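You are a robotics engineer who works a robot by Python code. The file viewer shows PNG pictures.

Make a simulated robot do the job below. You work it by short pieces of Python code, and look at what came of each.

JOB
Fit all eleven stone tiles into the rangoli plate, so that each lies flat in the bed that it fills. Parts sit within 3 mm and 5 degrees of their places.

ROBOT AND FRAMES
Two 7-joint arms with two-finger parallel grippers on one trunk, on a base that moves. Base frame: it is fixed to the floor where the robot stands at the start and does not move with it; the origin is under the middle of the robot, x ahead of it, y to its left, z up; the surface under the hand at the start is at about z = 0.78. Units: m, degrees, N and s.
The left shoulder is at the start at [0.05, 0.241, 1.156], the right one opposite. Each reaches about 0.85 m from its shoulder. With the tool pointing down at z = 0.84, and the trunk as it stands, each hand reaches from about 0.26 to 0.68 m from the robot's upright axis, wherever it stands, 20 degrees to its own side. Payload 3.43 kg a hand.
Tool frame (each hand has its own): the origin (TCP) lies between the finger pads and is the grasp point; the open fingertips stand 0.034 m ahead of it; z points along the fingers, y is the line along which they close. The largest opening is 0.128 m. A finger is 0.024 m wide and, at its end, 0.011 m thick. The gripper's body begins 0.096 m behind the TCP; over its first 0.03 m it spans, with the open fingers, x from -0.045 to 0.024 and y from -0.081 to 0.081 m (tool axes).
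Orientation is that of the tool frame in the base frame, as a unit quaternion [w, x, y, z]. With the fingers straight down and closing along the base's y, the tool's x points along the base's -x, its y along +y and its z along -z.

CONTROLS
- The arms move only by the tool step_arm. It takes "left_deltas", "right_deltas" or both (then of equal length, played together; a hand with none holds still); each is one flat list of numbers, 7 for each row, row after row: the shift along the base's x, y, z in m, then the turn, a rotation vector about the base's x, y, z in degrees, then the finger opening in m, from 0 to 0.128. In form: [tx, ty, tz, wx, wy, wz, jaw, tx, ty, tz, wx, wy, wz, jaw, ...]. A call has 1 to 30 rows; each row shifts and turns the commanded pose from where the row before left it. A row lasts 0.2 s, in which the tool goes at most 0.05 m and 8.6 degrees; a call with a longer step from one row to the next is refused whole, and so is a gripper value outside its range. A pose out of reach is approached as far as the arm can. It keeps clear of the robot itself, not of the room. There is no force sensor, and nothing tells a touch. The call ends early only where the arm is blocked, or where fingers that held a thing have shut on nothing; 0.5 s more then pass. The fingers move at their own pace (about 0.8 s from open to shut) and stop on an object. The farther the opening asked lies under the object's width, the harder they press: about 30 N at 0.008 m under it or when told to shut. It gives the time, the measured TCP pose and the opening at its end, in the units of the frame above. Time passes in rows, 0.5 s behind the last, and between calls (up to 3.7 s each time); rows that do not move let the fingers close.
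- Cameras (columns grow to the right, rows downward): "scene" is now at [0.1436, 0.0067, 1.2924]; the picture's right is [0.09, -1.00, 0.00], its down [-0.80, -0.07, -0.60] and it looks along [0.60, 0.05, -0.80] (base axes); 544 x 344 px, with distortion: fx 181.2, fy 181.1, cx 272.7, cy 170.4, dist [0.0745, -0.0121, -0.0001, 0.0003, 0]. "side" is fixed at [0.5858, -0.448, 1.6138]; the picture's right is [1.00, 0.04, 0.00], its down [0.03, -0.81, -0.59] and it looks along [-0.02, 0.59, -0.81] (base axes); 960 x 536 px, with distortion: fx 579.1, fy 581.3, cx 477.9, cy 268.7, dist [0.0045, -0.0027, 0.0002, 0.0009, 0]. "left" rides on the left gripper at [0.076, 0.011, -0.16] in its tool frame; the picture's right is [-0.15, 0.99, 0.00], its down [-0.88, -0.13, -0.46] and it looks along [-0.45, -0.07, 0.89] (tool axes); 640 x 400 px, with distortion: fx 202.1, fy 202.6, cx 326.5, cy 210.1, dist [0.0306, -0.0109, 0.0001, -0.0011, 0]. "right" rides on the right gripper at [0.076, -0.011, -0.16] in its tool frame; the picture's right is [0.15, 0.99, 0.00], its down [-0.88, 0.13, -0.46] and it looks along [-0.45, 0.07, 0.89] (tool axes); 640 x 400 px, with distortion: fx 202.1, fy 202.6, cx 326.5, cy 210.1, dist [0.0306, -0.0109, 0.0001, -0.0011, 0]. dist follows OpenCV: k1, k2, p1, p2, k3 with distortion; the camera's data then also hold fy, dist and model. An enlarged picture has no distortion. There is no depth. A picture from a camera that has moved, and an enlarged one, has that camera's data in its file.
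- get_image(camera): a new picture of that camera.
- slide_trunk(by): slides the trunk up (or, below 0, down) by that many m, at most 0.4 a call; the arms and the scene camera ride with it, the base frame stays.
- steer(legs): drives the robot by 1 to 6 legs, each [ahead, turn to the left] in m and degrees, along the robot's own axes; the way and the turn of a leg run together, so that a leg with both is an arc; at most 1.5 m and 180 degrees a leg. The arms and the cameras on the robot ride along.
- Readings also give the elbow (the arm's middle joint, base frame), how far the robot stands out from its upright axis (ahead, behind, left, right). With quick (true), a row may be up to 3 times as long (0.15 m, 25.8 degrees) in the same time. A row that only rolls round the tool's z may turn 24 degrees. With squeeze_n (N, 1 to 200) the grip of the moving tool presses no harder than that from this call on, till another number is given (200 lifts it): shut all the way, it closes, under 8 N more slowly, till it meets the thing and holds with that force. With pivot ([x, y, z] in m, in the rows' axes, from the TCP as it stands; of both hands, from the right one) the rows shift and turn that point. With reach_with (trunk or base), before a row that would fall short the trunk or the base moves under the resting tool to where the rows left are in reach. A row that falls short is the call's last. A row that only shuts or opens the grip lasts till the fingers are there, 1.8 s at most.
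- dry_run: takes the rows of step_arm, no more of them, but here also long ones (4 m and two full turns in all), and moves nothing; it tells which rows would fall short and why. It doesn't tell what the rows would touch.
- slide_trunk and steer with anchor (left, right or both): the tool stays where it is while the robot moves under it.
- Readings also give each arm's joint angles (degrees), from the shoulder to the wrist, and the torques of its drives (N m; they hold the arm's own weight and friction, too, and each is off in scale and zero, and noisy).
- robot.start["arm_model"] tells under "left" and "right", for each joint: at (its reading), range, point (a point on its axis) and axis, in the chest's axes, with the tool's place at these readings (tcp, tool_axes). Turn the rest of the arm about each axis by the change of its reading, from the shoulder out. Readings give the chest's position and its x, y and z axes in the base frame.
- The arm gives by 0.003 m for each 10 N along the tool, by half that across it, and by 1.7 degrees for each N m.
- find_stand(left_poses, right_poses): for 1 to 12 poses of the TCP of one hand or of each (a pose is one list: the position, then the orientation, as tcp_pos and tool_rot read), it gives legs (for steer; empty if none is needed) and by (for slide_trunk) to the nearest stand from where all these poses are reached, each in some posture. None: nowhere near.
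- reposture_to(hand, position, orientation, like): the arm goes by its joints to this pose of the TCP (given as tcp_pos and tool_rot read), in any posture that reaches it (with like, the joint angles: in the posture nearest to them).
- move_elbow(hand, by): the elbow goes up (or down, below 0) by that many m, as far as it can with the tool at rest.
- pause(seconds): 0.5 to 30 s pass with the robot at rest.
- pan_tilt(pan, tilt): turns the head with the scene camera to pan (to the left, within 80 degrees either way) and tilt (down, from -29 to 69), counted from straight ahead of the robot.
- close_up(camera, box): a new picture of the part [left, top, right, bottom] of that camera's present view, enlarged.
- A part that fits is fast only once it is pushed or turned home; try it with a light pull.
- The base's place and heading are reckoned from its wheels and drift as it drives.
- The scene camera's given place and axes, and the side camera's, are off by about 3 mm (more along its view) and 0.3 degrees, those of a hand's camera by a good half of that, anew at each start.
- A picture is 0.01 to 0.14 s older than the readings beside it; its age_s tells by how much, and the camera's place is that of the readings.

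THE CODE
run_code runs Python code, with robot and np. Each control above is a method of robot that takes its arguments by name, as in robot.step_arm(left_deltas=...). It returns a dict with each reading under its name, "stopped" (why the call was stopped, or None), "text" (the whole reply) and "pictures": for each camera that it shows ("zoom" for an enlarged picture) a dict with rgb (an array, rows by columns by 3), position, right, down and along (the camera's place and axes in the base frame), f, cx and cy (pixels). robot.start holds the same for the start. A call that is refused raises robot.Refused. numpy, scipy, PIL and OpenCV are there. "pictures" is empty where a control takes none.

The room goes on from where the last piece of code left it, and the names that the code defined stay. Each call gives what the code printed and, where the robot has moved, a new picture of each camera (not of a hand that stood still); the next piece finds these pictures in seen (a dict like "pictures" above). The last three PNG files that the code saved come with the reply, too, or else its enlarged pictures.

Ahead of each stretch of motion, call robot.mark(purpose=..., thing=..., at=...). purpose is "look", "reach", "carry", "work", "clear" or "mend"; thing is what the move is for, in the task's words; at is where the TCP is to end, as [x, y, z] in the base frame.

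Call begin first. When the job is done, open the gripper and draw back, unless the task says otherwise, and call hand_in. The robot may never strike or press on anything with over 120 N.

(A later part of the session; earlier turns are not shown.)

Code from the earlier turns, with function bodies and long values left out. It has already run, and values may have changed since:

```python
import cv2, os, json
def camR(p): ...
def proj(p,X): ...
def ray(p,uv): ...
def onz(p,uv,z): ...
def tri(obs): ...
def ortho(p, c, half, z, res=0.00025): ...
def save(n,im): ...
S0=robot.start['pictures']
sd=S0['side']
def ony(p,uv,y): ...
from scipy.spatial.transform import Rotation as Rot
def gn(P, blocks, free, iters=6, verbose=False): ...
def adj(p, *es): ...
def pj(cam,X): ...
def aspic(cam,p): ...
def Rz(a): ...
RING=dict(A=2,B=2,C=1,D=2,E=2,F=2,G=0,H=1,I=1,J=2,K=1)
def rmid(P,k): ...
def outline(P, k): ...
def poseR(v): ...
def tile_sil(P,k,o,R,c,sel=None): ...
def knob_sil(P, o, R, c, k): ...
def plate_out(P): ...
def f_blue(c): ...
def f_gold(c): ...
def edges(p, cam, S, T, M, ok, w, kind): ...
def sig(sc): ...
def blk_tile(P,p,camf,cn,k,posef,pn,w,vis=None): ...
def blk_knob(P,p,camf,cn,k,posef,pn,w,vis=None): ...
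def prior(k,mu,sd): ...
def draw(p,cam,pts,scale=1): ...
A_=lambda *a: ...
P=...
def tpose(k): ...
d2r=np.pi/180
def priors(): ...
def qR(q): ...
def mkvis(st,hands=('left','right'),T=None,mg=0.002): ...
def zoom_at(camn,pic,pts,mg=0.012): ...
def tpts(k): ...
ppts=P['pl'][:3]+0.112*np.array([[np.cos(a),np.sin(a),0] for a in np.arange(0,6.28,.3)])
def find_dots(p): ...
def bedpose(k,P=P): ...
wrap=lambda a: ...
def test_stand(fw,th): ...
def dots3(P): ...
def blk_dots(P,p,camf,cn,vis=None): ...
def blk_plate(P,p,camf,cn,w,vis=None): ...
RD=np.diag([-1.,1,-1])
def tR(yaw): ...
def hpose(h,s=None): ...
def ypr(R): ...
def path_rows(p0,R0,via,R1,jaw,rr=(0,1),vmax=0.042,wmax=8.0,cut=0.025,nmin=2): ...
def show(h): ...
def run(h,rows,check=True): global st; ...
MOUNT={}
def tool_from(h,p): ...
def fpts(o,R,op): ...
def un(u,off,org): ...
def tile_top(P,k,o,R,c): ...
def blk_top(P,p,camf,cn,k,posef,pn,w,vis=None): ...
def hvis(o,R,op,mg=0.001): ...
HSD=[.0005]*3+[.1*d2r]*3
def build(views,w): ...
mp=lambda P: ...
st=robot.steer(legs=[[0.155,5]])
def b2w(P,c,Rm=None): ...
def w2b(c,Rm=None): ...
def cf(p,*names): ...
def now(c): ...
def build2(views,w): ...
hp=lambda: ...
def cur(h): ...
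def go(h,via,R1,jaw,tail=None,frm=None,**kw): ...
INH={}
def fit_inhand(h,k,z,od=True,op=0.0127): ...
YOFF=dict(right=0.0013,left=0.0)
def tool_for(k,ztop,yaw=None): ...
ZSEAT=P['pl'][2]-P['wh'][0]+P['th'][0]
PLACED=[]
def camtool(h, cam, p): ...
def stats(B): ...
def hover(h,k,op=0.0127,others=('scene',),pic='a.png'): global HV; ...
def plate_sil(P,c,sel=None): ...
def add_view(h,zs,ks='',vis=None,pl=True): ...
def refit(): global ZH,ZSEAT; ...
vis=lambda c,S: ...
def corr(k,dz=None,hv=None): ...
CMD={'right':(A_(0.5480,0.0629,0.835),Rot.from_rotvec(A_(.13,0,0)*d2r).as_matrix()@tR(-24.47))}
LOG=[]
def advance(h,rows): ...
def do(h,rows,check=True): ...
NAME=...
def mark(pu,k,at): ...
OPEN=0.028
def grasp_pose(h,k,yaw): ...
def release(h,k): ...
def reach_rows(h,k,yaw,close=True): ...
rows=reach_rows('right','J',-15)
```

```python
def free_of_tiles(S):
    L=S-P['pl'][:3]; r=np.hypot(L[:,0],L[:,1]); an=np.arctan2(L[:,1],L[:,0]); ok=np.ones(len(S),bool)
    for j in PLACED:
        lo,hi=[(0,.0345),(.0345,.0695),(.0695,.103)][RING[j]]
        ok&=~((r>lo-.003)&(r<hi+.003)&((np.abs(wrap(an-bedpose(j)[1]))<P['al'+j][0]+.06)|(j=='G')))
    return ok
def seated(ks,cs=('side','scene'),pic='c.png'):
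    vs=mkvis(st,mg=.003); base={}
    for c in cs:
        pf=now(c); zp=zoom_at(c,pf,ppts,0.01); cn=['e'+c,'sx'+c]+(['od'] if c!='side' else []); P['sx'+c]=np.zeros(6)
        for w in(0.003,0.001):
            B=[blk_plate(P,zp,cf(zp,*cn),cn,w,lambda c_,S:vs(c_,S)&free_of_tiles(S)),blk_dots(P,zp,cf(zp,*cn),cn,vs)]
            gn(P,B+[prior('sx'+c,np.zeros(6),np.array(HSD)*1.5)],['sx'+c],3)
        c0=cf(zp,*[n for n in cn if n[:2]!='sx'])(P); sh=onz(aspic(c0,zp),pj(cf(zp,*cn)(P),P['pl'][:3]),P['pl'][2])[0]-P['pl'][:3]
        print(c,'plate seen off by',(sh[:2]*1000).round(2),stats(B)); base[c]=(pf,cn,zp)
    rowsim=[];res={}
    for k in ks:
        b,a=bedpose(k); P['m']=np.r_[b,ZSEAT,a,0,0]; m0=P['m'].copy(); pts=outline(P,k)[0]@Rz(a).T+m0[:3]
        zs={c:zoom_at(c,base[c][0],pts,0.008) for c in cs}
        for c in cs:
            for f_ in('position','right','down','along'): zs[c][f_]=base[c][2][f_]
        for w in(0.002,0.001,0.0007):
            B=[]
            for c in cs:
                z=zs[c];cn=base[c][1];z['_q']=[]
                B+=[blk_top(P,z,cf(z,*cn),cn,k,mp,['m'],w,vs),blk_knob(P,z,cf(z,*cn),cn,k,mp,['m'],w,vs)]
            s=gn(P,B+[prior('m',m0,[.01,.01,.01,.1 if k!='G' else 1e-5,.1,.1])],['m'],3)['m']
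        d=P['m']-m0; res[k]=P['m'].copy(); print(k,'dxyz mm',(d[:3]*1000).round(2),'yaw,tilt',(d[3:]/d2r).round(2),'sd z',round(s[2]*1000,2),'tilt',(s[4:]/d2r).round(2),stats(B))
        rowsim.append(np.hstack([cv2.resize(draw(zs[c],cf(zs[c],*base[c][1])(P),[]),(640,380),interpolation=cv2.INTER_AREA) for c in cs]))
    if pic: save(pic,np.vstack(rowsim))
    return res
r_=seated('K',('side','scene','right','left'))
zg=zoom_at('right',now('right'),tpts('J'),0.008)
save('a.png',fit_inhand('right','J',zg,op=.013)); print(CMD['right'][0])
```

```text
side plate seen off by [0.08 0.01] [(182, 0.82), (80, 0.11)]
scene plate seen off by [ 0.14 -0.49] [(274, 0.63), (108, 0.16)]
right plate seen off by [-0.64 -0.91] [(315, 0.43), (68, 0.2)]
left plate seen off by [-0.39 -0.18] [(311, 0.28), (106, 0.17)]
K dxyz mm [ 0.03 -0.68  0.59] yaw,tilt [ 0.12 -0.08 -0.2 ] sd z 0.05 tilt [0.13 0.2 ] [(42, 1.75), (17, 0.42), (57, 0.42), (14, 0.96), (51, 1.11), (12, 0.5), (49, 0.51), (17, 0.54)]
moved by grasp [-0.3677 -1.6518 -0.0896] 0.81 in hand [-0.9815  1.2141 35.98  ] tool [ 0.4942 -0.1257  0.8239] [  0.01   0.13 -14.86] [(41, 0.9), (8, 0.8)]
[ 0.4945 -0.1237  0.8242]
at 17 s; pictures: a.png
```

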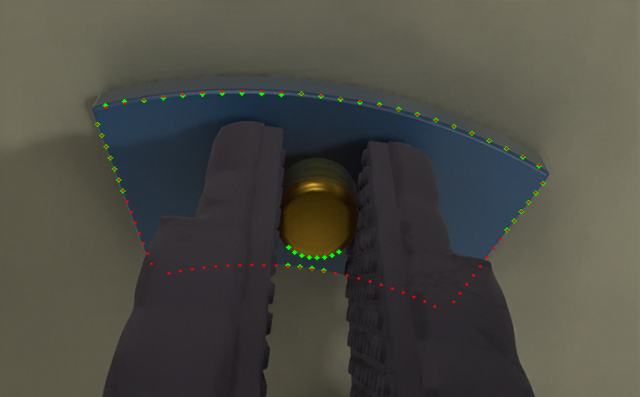

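```python
ZSEAT=0.8002; ZH=ZSEAT+0.0100
def carry_rows(h,k,yaw=None,zc=0.887):
    o,R=CMD[h]; b,a=bedpose(k); y=ypr(R@INH[k][1]@RD)[2]*d2r
    R1=Rz((a-y) if k!='G' else (yaw-ypr(R)[2])*d2r)@R; o1=np.r_[b,ZH]-R1@INH[k][0]
    L=np.linalg.norm(o1[:2]-o[:2])+2*zc-o[2]-o1[2]
    return go(h,[np.r_[o[:2],zc],np.r_[o1[:2],zc],o1],R1,0.,frm=CMD[h],rr=(.035/L,1-.04/L),cut=0.025,tail=[[0,0,0,0,0,0,0.]]),o1
def carry(h,k,yaw=None):
    rows,o1=carry_rows(h,k,yaw); mark('carry',k,o1-[0,0,.01]); print(len(rows),'rows'); do(h,rows)
    hv=hover(h,k,op=st[h+'_opening'],others=(),pic='a.png'); e=hv['o']+hv['d']-CMD[h][0]; print(' seen-cmd',(e*1000).round(2))
    LOG.append((h,k,CMD[h],hv)); return hv
hv=carry('right','J')
```

```text
19 rows
right t 21.1 [0.5488 0.1595 0.8482] [   0.25    0.26 -123.03] open 0.013 q [78.3, -8.0, -90.0, 73.7, -101.4, 88.1, 30.1] chest [0.152, 0.0072, 1.1578] stopped None
   read-cmd [ 2.  -3.1  2. ] [0.25 0.26 0.15]
tool read [0.5537 0.1608 0.8444] [   0.14    0.2  -123.17]  seen-read [-2.2   1.41  1.26] [-0.08 -0.13  0.06] [(15, 1.77), (18, 0.27), (21, 0.56), (50, 0.28)]
 by grasp: dxy [2.24 1.76] mm, over seat 9.5 mm, yaw 0.20, tilt [-0.06  0.11]
 by hand cam: dxy [2.16 1.94] mm, over seat 9.6 mm, yaw 0.21, tilt [-0.05  0.11] [(42, 0.73), (7, 0.18)]
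 seen-cmd [ 2.28  1.72 -0.47]
at 21 s; pictures: scene, right, side, a.png
```

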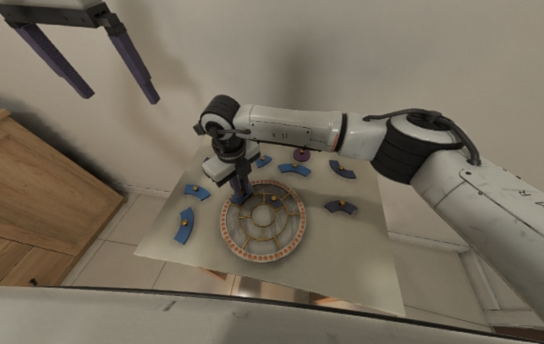

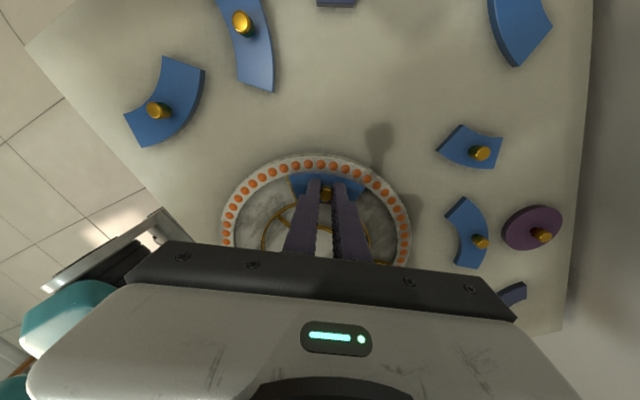

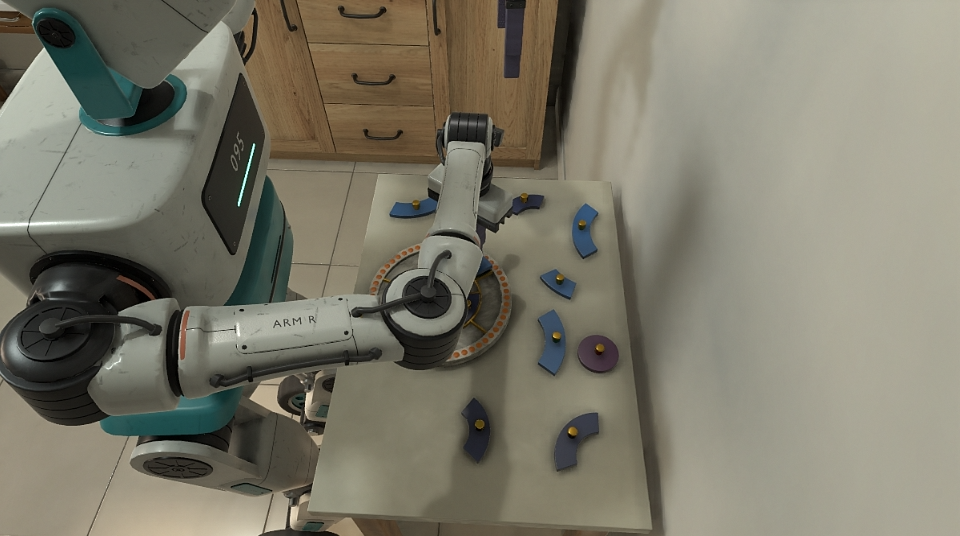

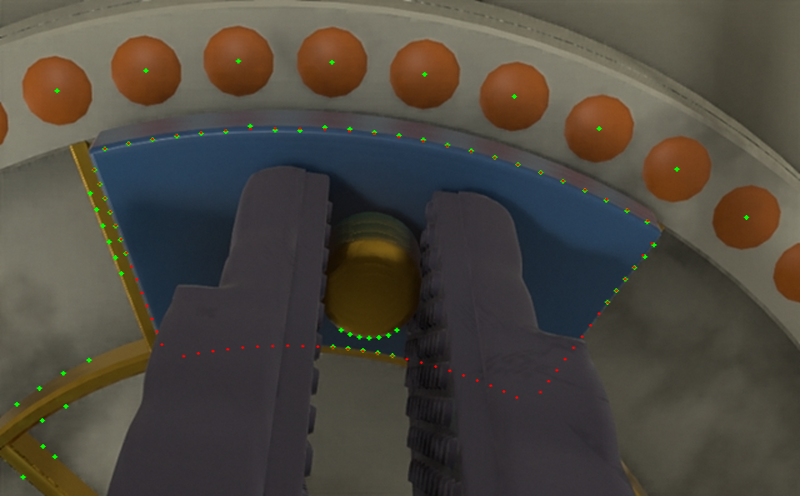

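```python
e_=A_(0.00185,-0.001,0.0017)
MOUNT['right']=(MOUNT['right'][0]+e_,MOUNT['right'][1]); YOFF['right']=0.
INH['J']=(INH['J'][0]+e_,INH['J'][1])
def hvis(o,R,op,mg=0.001):
    def vis(c,S):
        ok=np.ones(len(S),bool); g=op/2+0.0005
        a=(c-o)@R; D=(S-o)@R-a; D[np.abs(D)<1e-12]=1e-12
        bx=[((-.045,-.081,-.2),(.025,.081,-.095))]
        for (z0,z1,hw,t) in((0.005,0.034,.012,.011),(-.02,.005,.013,.016),(-.096,-.02,.015,.021)):
            bx+=[((-hw,g,z0),(hw,g+t,z1)),((-hw,-g-t,z0),(hw,-g,z1))]
        for lo,hi in bx:
            t0=(np.array(lo)-mg-a)/D;t1=(np.array(hi)+mg-a)/D
            tn=np.minimum(t0,t1).max(1);tf=np.maximum(t0,t1).min(1)
            ok&=~((tn<tf)&(tn<1)&(tf>0))
        return ok
    return vis
def grasp_pose(h,k,yaw):
    R=tR(yaw); return np.r_[P['t'+k][:2],P['zt'][0]+0.0374],R
hv=hover('right','J',op=.013,others=('scene','left'),pic='a.png')
def lower(h,k):
    hv=HV; o2=hv['o']+hv['d']; CMD[h]=(np.r_[o2[:2],CMD[h][0][2]*.5+o2[2]*.5],CMD[h][1])
    d,w=corr(k); d[2]+=o2[2]-CMD[h][0][2]-0.0007; w*=0.7; print('corr',d*1000,w)
    big=np.linalg.norm(d[:2])>0.001; z0=-0.0008 if big else -0.0012
    rows=[np.r_[d[:2],z0/2,w,0],np.r_[0,0,z0/2,0,0,0,0]] if big else [np.r_[d[:2],z0,w,0]]
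    rows+=[np.r_[0,0,(d[2]-z0)*f,0,0,0,0] for f in(.3,.45,.25)]
    do(h,rows,False)
    return hover(h,k,op=st[h+'_opening'],others=(),pic='b.png')
CMD['right']=(CMD['right'][0]+[0,0,.0017],CMD['right'][1])
hv=lower('right','J')
```

```text
tool read [0.5536 0.1587 0.8461] [   0.14    0.2  -123.17]  seen-read [-2.21  1.43  1.3 ] [-0.08 -0.14  0.06] [(17, 1.71), (18, 0.22), (24, 0.66), (52, 0.25)]
 by grasp: dxy [2.25 1.78] mm, over seat 9.6 mm, yaw 0.21, tilt [-0.06  0.1 ]
 by hand cam: dxy [2.14 1.97] mm, over seat 9.6 mm, yaw 0.22, tilt [-0.06  0.1 ] [(44, 0.74), (9, 0.28)]
 by scene : dxy [2.29 1.89] mm, over seat 9.7 mm, yaw -0.90, tilt [-0.07  0.1 ] [(136, 0.62), (28, 0.2), (37, 0.54)]
 by left : dxy [2.3  1.88] mm, over seat 9.5 mm, yaw -0.74, tilt [-0.06  0.1 ] [(31, 0.42), (28, 0.17), (21, 0.41)]
corr [ -2.244   -1.9454 -10.5032] [ 0.0412 -0.069  -0.1493]
right t 22.3 [0.5466 0.1581 0.8377] [   0.15    0.21 -123.03] open 0.013 q [77.5, -7.7, -90.8, 74.2, -102.0, 87.3, 30.4] chest [0.152, 0.0072, 1.1578] stopped None
   read-cmd [-0.1 -2.2  0.5] [0.11 0.28 0.3 ]
tool read [0.5506 0.1569 0.8376] [   0.16    0.18 -123.14]  seen-read [-1.27  0.63  1.1 ] [-0.08 -0.13  0.08] [(14, 1.47), (16, 0.12), (30, 0.64), (50, 0.28)]
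 by grasp: dxy [ 0.18 -0.77] mm, over seat 0.8 mm, yaw 0.26, tilt [-0.05  0.1 ]
 by hand cam: dxy [ 0.09 -0.68] mm, over seat 0.8 mm, yaw 0.24, tilt [-0.05  0.09] [(44, 0.62), (9, 0.33)]
at 22 s; pictures: scene, right, side, b.png
```

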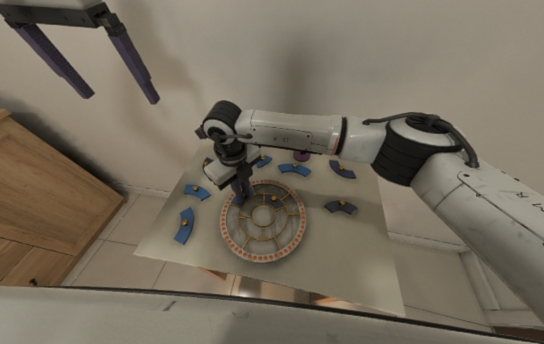

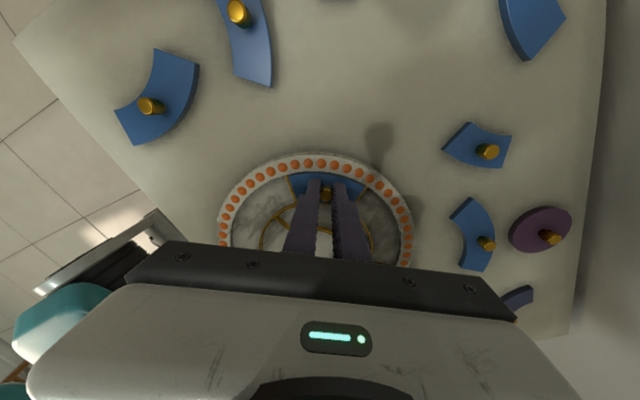

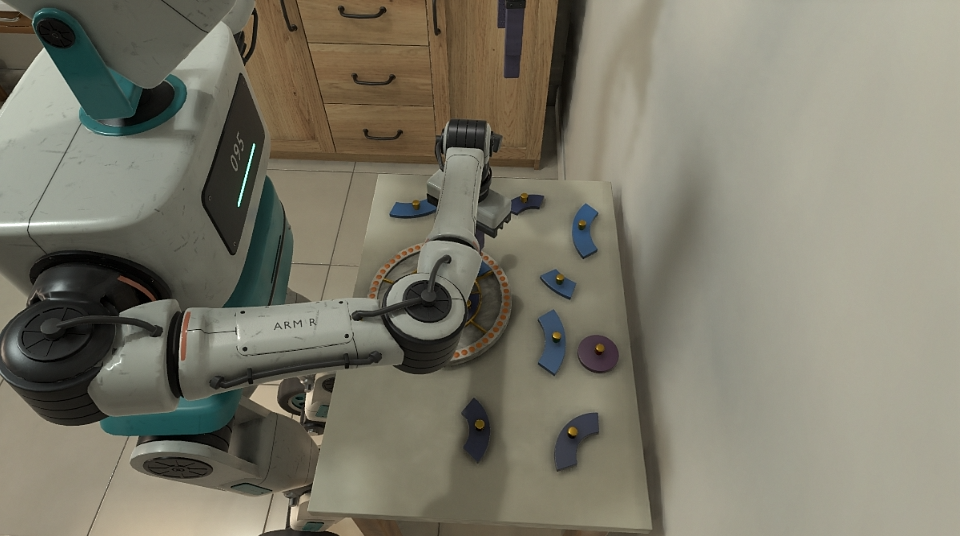

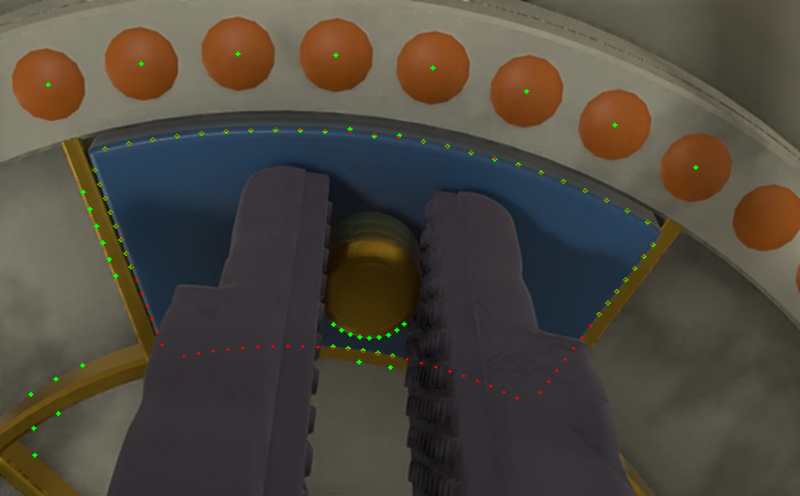

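```python
print('wall foot',onz(sd,[(559,150),(560,175)],0.),onz(S0['scene'],[(420,206),(380,203),(140,181)],0.))
def pick(h,k,yaw):
    rows=reach_rows(h,k,yaw); print(len(rows),'rows'); mark('reach',k,grasp_pose(h,k,yaw)[0]); do(h,rows)
    inhand(h,k)
def inhand(h,k):
    z=zoom_at(h,now(h),tpts(k),0.008)
    # height of the hand: mean of plan and the two readings
    o=b2w(P,tool_from(h,z)[0]); zz=0.5*CMD[h][0][2]+0.25*o[2]+0.25*st[h+'_tcp_pos'][2]
    z['position']=z['position']+np.r_[(CMD[h][0]-o)[:2]*0.7,zz-o[2]]
    save('c.png',fit_inhand(h,k,z,op=st[h+'_opening']))
release('right','J'); pick('right','H',-36.5)
r_=seated('J',('side','scene','left'),None)
```

```text
wall foot [[0.846  1.3429 0.    ]
 [0.8437 1.2004 0.    ]] [[ 0.8756 -1.0328  0.    ]
 [ 0.8704 -0.7536  0.    ]
 [ 0.8974  1.1773  0.    ]]
right t 23.1 [0.5465 0.1583 0.8369] [   0.05    0.16 -123.38] open 0.0274 q [77.4, -7.8, -91.0, 74.1, -102.2, 87.2, 30.8] chest [0.152, 0.0072, 1.1577] stopped None
   read-cmd [-0.2 -2.  -0.3] [ 0.01  0.22 -0.05]
17 rows
right t 27.6 [ 0.7098 -0.1406  0.8265] [  0.11  -0.04 -36.47] open 0.0128 q [79.0, 32.9, -90.2, 77.0, -97.6, 81.9, -93.7] chest [0.152, 0.0072, 1.1577] stopped None
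   read-cmd [-0.2 -1.   1.1] [ 0.11 -0.04 -0.11]
moved by grasp [ 0.1268 -0.1671  0.1951] 0.47 in hand [-0.0487 -0.0474 37.0357] tool [ 0.7118 -0.1423  0.8253] [  0.12  -0.06 -36.54] [(41, 0.87), (9, 1.36)]
side plate seen off by [ 0.07 -0.05] [(246, 0.79), (108, 0.17)]
scene plate seen off by [ 0.13 -0.54] [(220, 0.65), (108, 0.18)]
left plate seen off by [-0.43 -0.17] [(258, 0.32), (108, 0.18)]
J dxyz mm [ 0.42 -0.05  0.22] yaw,tilt [-0.64  0.29 -0.63] sd z 0.06 tilt [0.18 0.17] [(46, 1.0), (17, 0.51), (68, 0.38), (17, 0.78), (71, 0.31), (17, 1.8)]
at 28 s; pictures: scene, right, side, c.png
```

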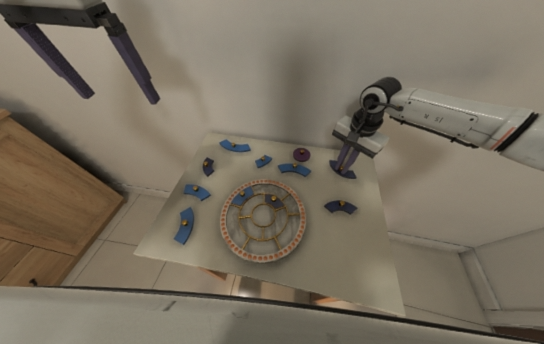

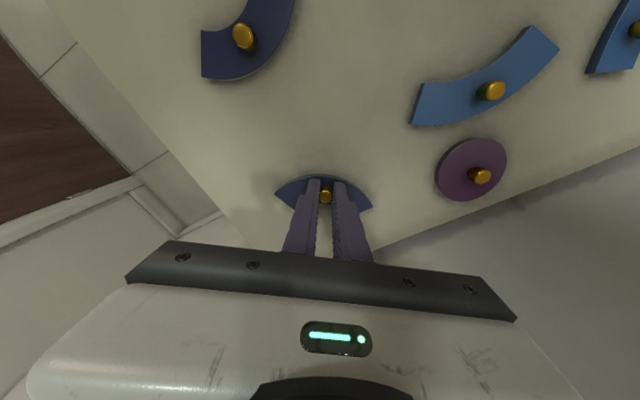

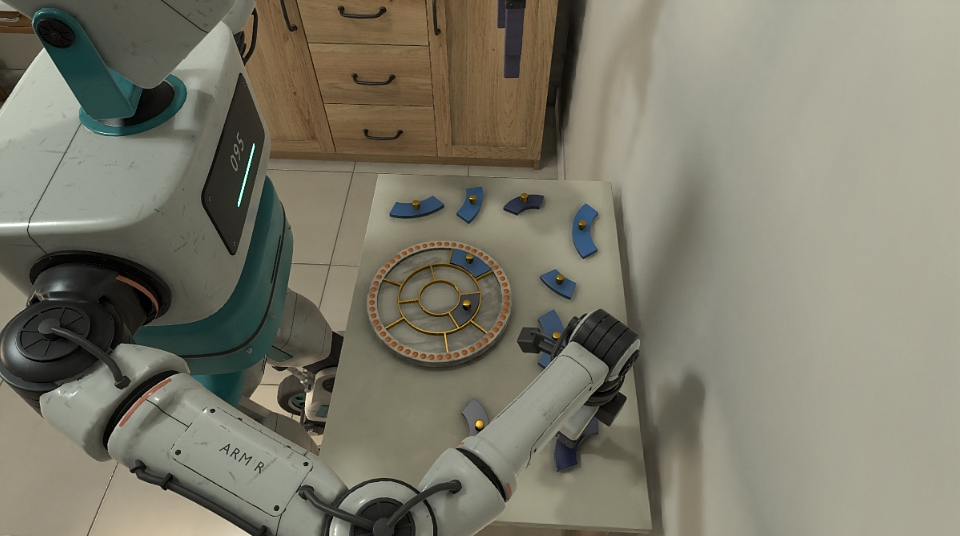

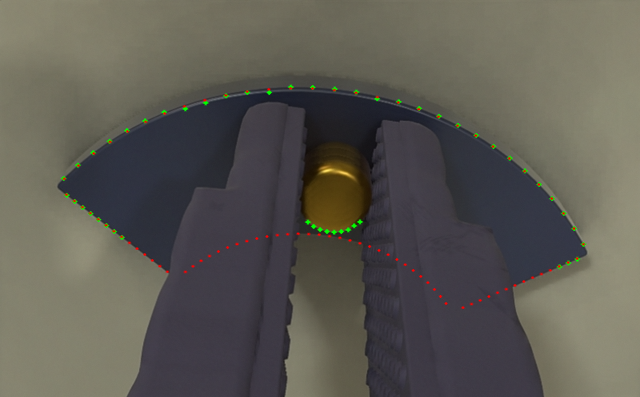

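```python
def fit_inhand(h,k,z,od=True,op=0.0127):
    cn=['e'+h,'od']; o,R=b2w(P,*tool_from(h,z))
    vv=hvis(o+R[:,1]*YOFF[h],R,op); P['m']=np.r_[P['t'+k][:2],P['zt'][0],P['t'+k][2],0,0]; m0=P['m'].copy()
    for w in(0.004,0.002,0.001,0.0006):
        z['_q']=[];B=[blk_top(P,z,cf(z,*cn),cn,k,mp,['m'],w,vv),blk_knob(P,z,cf(z,*cn),cn,k,mp,['m'],w,vv)]
        gn(P,B+[prior('m',m0,[.01,.01,.0002,.1 if k!='G' else 1e-5,1e-4,1e-4])],['m'],3)
    yf=(P['m']-m0)[3]/d2r
    if abs(yf)<1.2: gn(P,B+[prior('m',m0,[.01,.01,.0002,.0015 if k!='G' else 1e-5,1e-4,1e-4])],['m'],4)
    t,Rt=mp(P); INH[k]=((t-o)@R,R.T@Rt)
    print('moved by grasp',(P['m']-m0)[:3]*1000,'yaw free',round(yf,2),'used',round((P['m']-m0)[3]/d2r,2),'in hand',INH[k][0]*1000,'tool',o,ypr(R).round(2),stats(B))
    cam=cf(z,*cn)(P); return draw(z,cam,[tile_top(P,k,*mp(P),cam[0])[0]],1)
def corr(k,dz=None,hv=None):
    hv=HV if hv is None else hv
    m=(hv['m']+hv['m0'])/2; m[3]=hv['m0'][3]+0.15*(hv['m'][3]-hv['m0'][3]); t,Rt=poseR(m); Q=Rz(hv['a'])@Rt.T
    goal=np.r_[hv['b']+BIAS,ZSEAT if dz is None else t[2]+dz]; o2=hv['o']+hv['d']
    return (goal+Q@(o2-t))-o2, Rot.from_matrix(Q).as_rotvec()/d2r
BIAS=A_(0,0.0004)
def carry(h,k,yaw=None,others=('scene',)):
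    rows,o1=carry_rows(h,k,yaw); mark('carry',k,o1-[0,0,.01]); print(len(rows),'rows'); do(h,rows)
    hv=hover(h,k,op=st[h+'_opening'],others=others,pic='a.png'); e=hv['o']+hv['d']-CMD[h][0]; print(' seen-cmd',(e*1000).round(2))
    LOG.append((h,k,CMD[h],hv)); return hv
inhand('right','H'); os.remove('c.png')
hv=carry('right','H')
```

```text
moved by grasp [ 0.1734 -0.0645  0.1939] yaw free 0.47 used 0.13 in hand [-0.0251  0.0629 37.0372] tool [ 0.7118 -0.1423  0.8253] [  0.12  -0.06 -36.54] [(41, 1.2), (9, 1.5)]
18 rows
right t 31.3 [0.4801 0.0357 0.8465] [ 0.03  0.16 65.5 ] open 0.0127 q [80.6, 14.5, -95.3, 111.6, -101.1, 86.2, -142.4] chest [0.152, 0.0073, 1.1578] stopped None
   read-cmd [ 1.5 -3.7 -0.7] [ 0.03  0.16 -0.15]
tool read [0.4819 0.0344 0.8471] [ 0.06  0.23 65.33]  seen-read [0.16 2.   0.8 ] [0.1  0.01 0.08] [(43, 0.53), (91, 0.42), (60, 0.18)]
 by grasp: dxy [ 1.2  -0.93] mm, over seat 10.7 mm, yaw -0.10, tilt [0.13 0.1 ]
 by hand cam: dxy [ 1.18 -1.04] mm, over seat 10.9 mm, yaw 0.00, tilt [0.12 0.11] [(37, 0.5), (9, 0.91)]
 by scene : dxy [ 1.2  -0.93] mm, over seat 10.7 mm, yaw -0.10, tilt [0.13 0.1 ] [(80, 0.68), (70, 0.16)]
 seen-cmd [ 1.35 -1.03  0.65]
at 31 s; pictures: scene, right, side, a.png
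```

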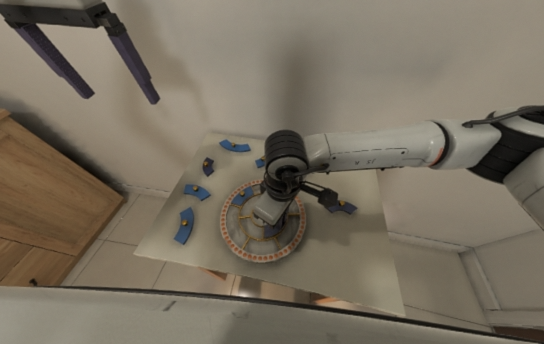

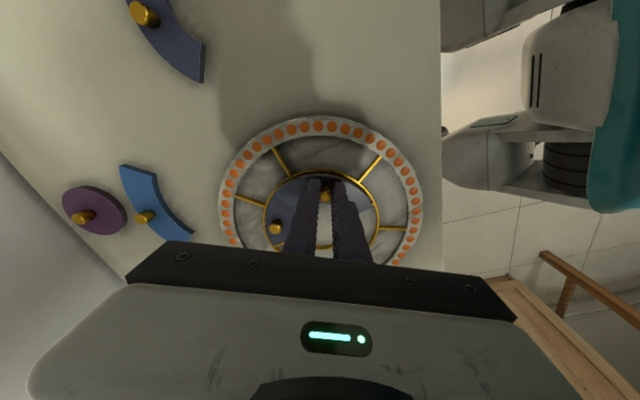

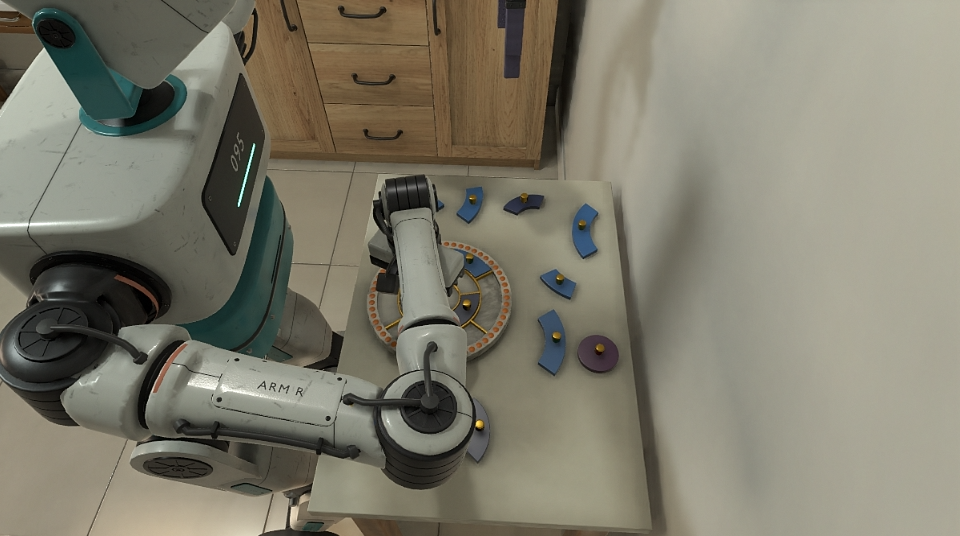

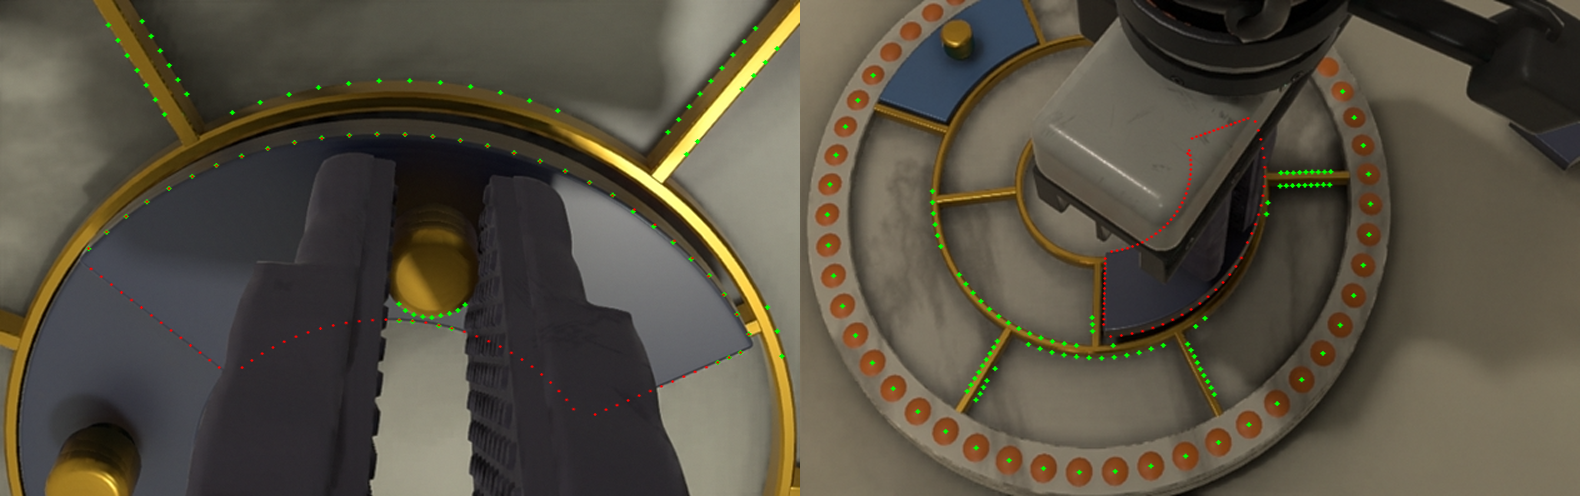

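```python
BIAS=A_(0,0.0001)
hv=lower('right','H')
```

```text
corr [ -1.2608   1.1644 -11.1258] [-0.086  -0.0762  0.0598]
right t 32.5 [0.4778 0.0382 0.8368] [ 0.    0.   65.92] open 0.0128 q [79.7, 14.1, -96.3, 111.1, -102.4, 85.4, -142.7] chest [0.1519, 0.0072, 1.1578] stopped None
   read-cmd [-0.8 -1.3  0.4] [0.09 0.08 0.21]
tool read [0.4815 0.0366 0.8366] [ 0.13  0.08 65.78]  seen-read [-1.09  0.83  1.04] [-0.02  0.07 -0.02] [(54, 0.48), (92, 0.48), (60, 0.18)]
 by grasp: dxy [-0.37  0.02] mm, over seat 0.4 mm, yaw 0.25, tilt [0.08 0.02]
 by hand cam: dxy [-0.32 -0.13] mm, over seat 0.7 mm, yaw 0.34, tilt [0.1  0.02] [(45, 0.61), (9, 0.54)]
at 33 s; pictures: scene, right, side, b.png
```

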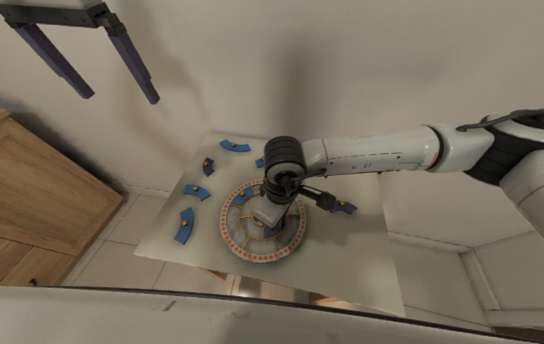

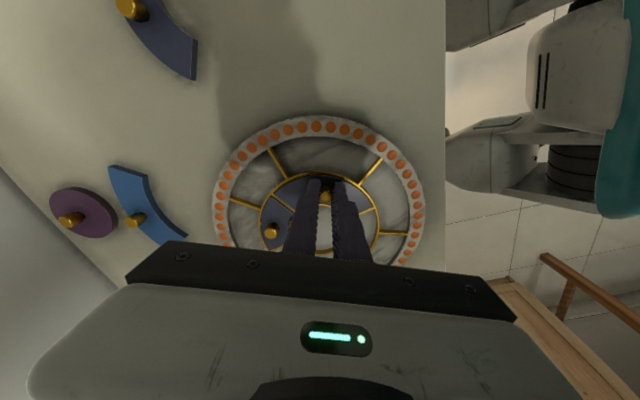

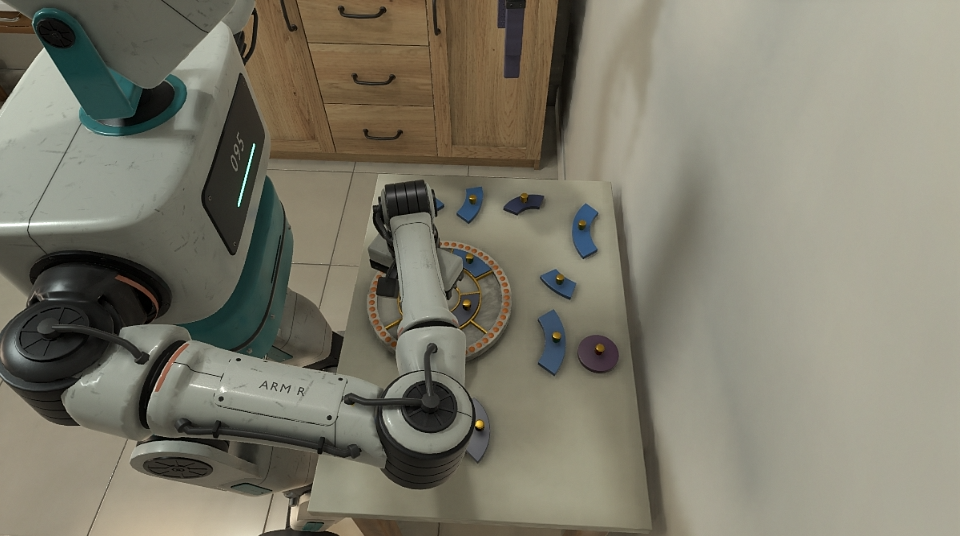

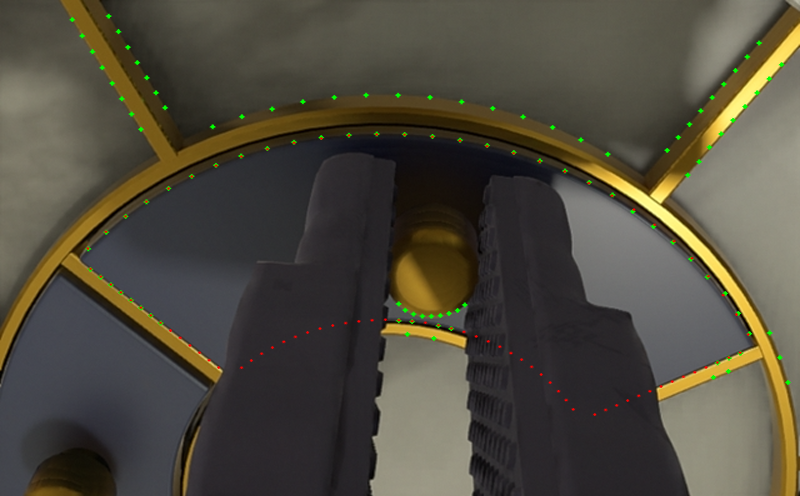

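```python
def held_ok(h,k):
    assert 0.011<st[h+'_opening']<0.0145 and np.abs(INH[k][0][:2]).max()<0.004 and 0.034<INH[k][0][2]<0.040, 'grasp odd'
release('right','H'); pick('right','I',5.5); held_ok('right','I')
r_=seated('H',('scene','left','right'),None)
hv=carry('right','I',others=('left',))
```

```text
right t 33.3 [0.4796 0.0368 0.8371] [ 0.    0.   65.92] open 0.0278 q [79.7, 14.1, -96.4, 111.1, -102.5, 85.3, -142.7] chest [0.152, 0.0072, 1.1577] stopped None
   read-cmd [ 1.  -2.7  0.7] [0.09 0.08 0.21]
13 rows
right t 37.2 [ 0.5741 -0.1344  0.8243] [-0.22 -0.13  5.39] open 0.0125 q [77.9, 45.0, -93.5, 111.7, -102.7, 82.2, -112.5] chest [0.1524, 0.0059, 1.1566] stopped None
   read-cmd [-1.7 -0.2 -1.1] [-0.22 -0.12 -0.25]
moved by grasp [ 0.41   -0.3058  0.2227] yaw free 0.1 used 0.04 in hand [-0.3436 -0.0061 36.5906] tool [ 0.5775 -0.1366  0.8248] [-0.19 -0.06  5.48] [(63, 0.45), (8, 1.25)]
scene plate seen off by [ 0.14 -0.48] [(156, 0.63), (108, 0.18)]
left plate seen off by [-0.41 -0.2 ] [(157, 0.26), (106, 0.15)]
right plate seen off by [ 0.31 -2.06] [(164, 0.46), (52, 0.18)]
H dxyz mm [-0.06  0.14  0.05] yaw,tilt [ 0.38 -0.07 -0.09] sd z 0.05 tilt [0.14 0.09] [(87, 0.55), (17, 0.84), (47, 0.49), (16, 1.67), (61, 0.21), (16, 0.47)]
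12 rows
right t 39.8 [0.525  0.1298 0.8471] [ 0.27 -0.24 58.92] open 0.0125 q [81.1, -2.0, -93.8, 86.1, -98.9, 85.7, -145.0] chest [0.1524, 0.0059, 1.1566] stopped None
   read-cmd [-1.5 -1.5  0.3] [ 0.27 -0.24  0.14]
tool read [0.5287 0.1278 0.8472] [ 0.17 -0.1  58.88]  seen-read [-0.82  2.16  0.17] [ 0.07 -0.12 -0.02] [(25, 0.78), (93, 0.71), (62, 0.21)]
 by grasp: dxy [-0.88  0.89] mm, over seat 10.5 mm, yaw 0.22, tilt [ 0.31 -0.03]
 by hand cam: dxy [-1.04  0.77] mm, over seat 10.9 mm, yaw 0.33, tilt [ 0.31 -0.02] [(63, 0.22), (9, 0.32)]
 by left : dxy [-0.65  1.24] mm, over seat 10.6 mm, yaw 0.31, tilt [ 0.3  -0.03] [(42, 0.32), (46, 0.14), (37, 0.44)]
 seen-cmd [-1.02  0.73  0.55]
at 40 s; pictures: scene, right, side, c.png, a.png
```

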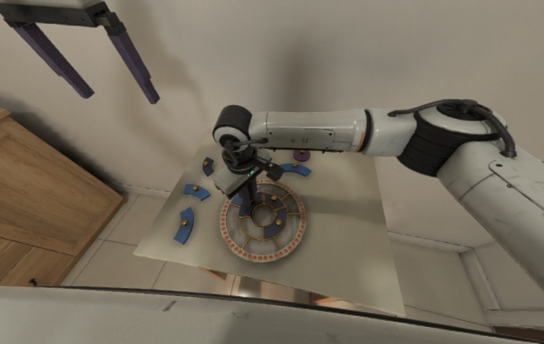

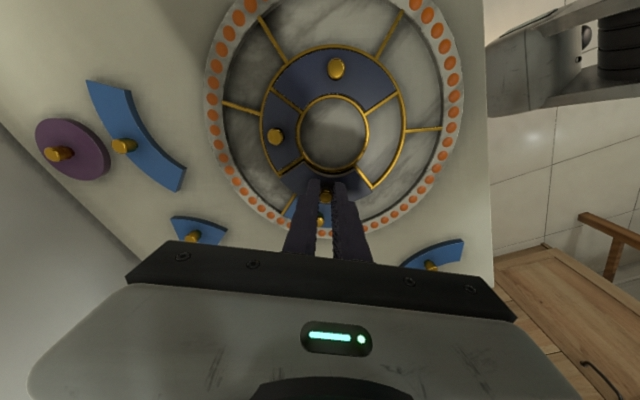

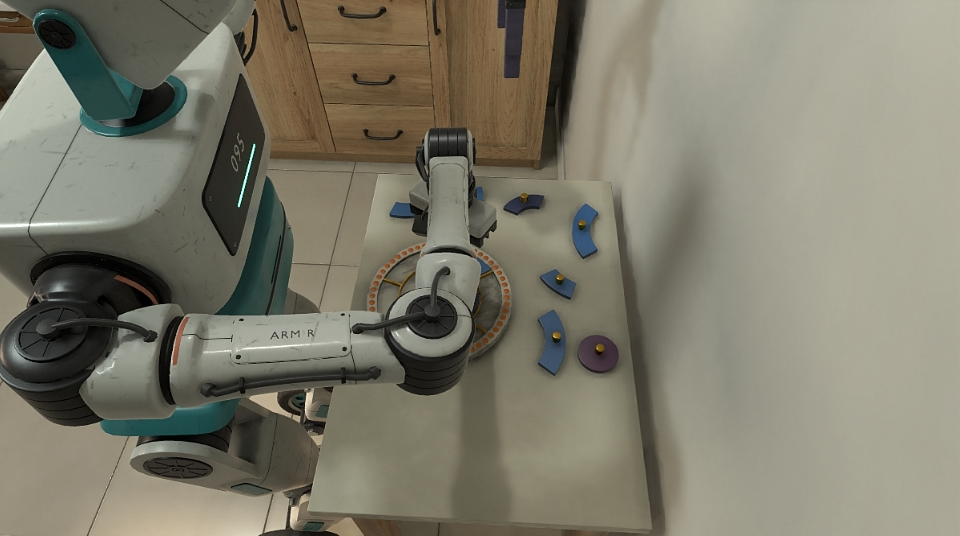

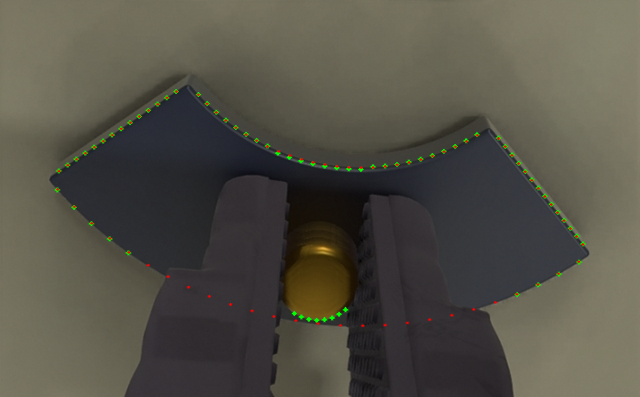

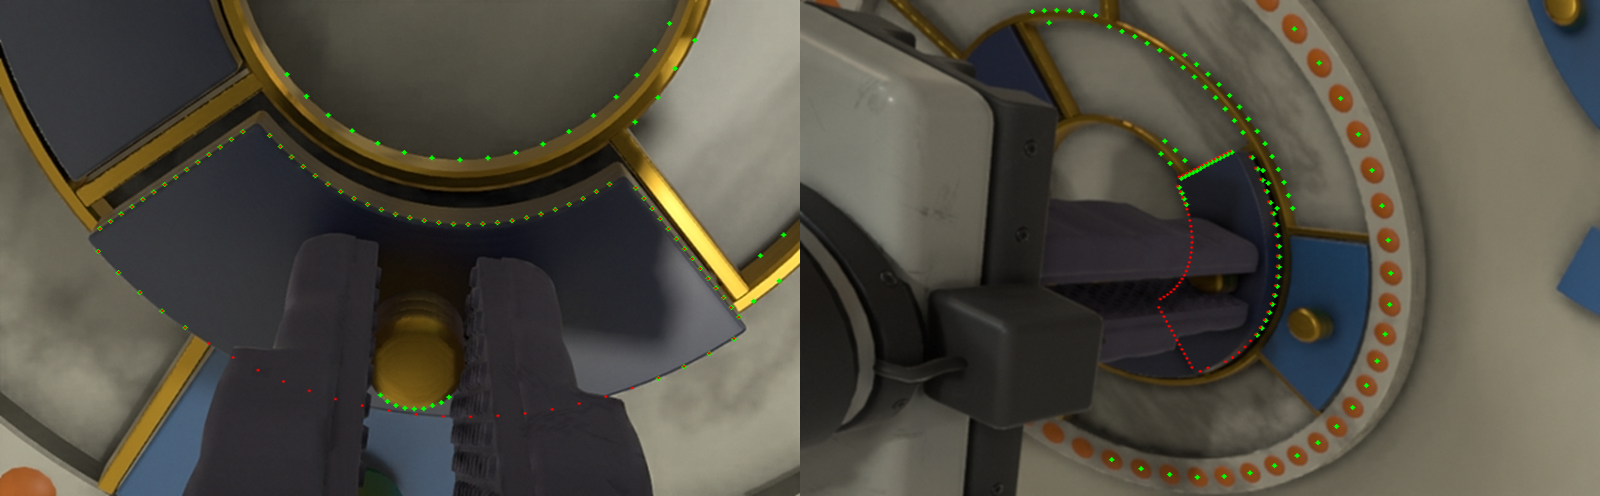

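```python
def in_bed():
    m=HV['m'];m0=HV['m0']
    assert m0[2]-ZSEAT<0.0018 and np.linalg.norm(m[:2]-HV['b'])<0.0014 and np.linalg.norm(m[:2]-m0[:2])<0.0007,'not seated'
BIAS=A_(0,0.0002)
hv=lower('right','I'); in_bed()
release('right','I'); pick('right','G',5); held_ok('right','G')
r_=seated('I',('scene','left','side'),None)
```

```text
corr [  0.9745  -0.4302 -11.1325] [-0.2158  0.0174 -0.168 ]
right t 41.2 [0.5259 0.1301 0.8367] [-0.37  0.19 58.98] open 0.0125 q [80.2, -2.5, -94.7, 84.7, -99.2, 85.2, -145.8] chest [0.1523, 0.0058, 1.1567] stopped None
   read-cmd [-0.6 -1.5  0.8] [-0.15  0.17  0.37]
tool read [0.5294 0.1286 0.8369] [-0.28  0.15 58.9 ]  seen-read [-0.42  0.91 -0.06] [-0.05 -0.03 -0.05] [(30, 0.86), (99, 0.52), (62, 0.2)]
 by grasp: dxy [-0.01  0.1 ] mm, over seat 0.0 mm, yaw 0.21, tilt [-0.27  0.31]
 by hand cam: dxy [-0.14 -0.  ] mm, over seat 0.2 mm, yaw 0.30, tilt [-0.26  0.3 ] [(64, 0.23), (9, 0.56)]
right t 42.0 [0.5261 0.1288 0.8358] [-0.31  0.09 58.67] open 0.0279 q [80.2, -2.5, -94.8, 84.7, -99.3, 85.1, -145.5] chest [0.1524, 0.0059, 1.1565] stopped None
   read-cmd [-0.4 -2.8 -0.1] [-0.1   0.07  0.06]
13 rows
right t 46.0 [ 0.7612 -0.0048  0.8248] [0.   0.   5.27] open 0.013 q [80.3, 1.4, -90.1, 37.7, -95.6, 82.0, -143.5] chest [0.1524, 0.0059, 1.1566] stopped None
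   read-cmd [ 0.3 -2.  -0.6] [-0.   -0.    0.13]
moved by grasp [-1.4572  0.0228  0.2501] yaw free 0.0 used 0.0 in hand [ 1.5647 -0.0311 37.2456] tool [ 0.763  -0.0053  0.8255] [0.19 0.   5.34] [(44, 0.93), (9, 1.3)]
scene plate seen off by [ 0.1  -0.49] [(102, 0.62), (108, 0.17)]
left plate seen off by [-0.44 -0.17] [(105, 0.27), (108, 0.14)]
side plate seen off by [0.11 0.03] [(69, 0.85), (62, 0.13)]
I dxyz mm [0.22 0.09 0.1 ] yaw,tilt [ 0.03  0.23 -0.27] sd z 0.07 tilt [0.21 0.17] [(73, 0.67), (15, 0.5), (57, 0.25), (13, 0.83), (50, 0.77), (15, 1.42)]
at 46 s; pictures: scene, right, side, b.png, c.png
```

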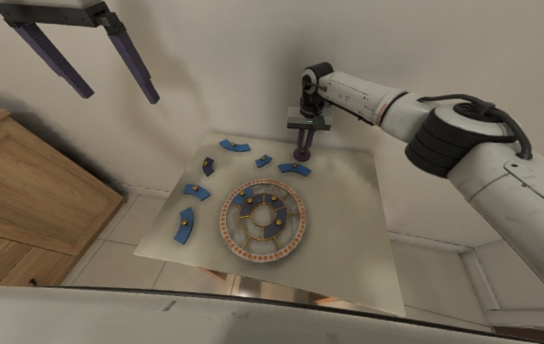

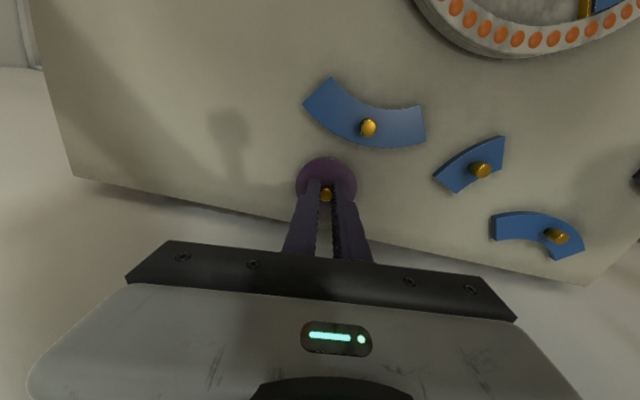

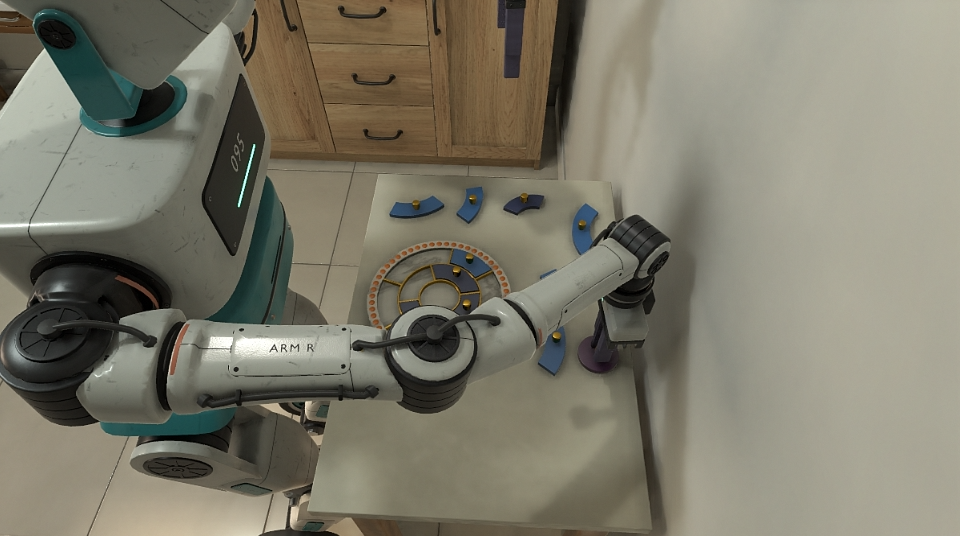

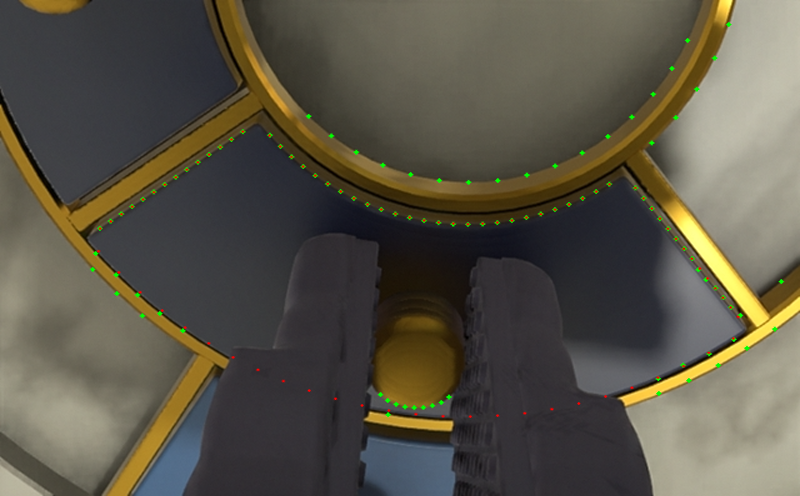

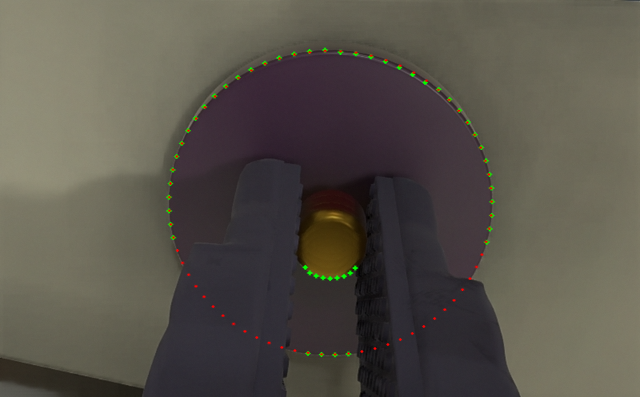

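```python
hv=carry('right','G',5,others=('left',))
```

```text
12 rows
right t 48.5 [0.5007 0.0846 0.8471] [-0.11 -0.01  5.16] open 0.013 q [80.6, 6.0, -94.0, 99.5, -100.0, 86.6, -85.9] chest [0.1524, 0.0059, 1.1566] stopped None
   read-cmd [-0.7 -2.5 -0.3] [-0.11 -0.    0.02]
tool read [0.5036 0.0834 0.8468] [0.   0.01 5.12]  seen-read [-0.16  1.51  2.04] [0.06 0.02 0.02] [(11, 1.65), (66, 0.95), (80, 0.2)]
 by grasp: dxy [-0.14 -0.24] mm, over seat 11.4 mm, yaw 0.00, tilt [-0.12  0.02]
 by hand cam: dxy [-0.1  -0.11] mm, over seat 11.6 mm, yaw -0.00, tilt [-0.13  0.03] [(40, 1.09), (9, 0.39)]
 by left : dxy [-0.12 -0.36] mm, over seat 11.5 mm, yaw -0.00, tilt [-0.12  0.02] [(81, 0.29), (36, 0.11), (19, 0.56)]
 seen-cmd [-0.12 -0.28  1.39]
at 49 s; pictures: scene, right, side, a.png
```

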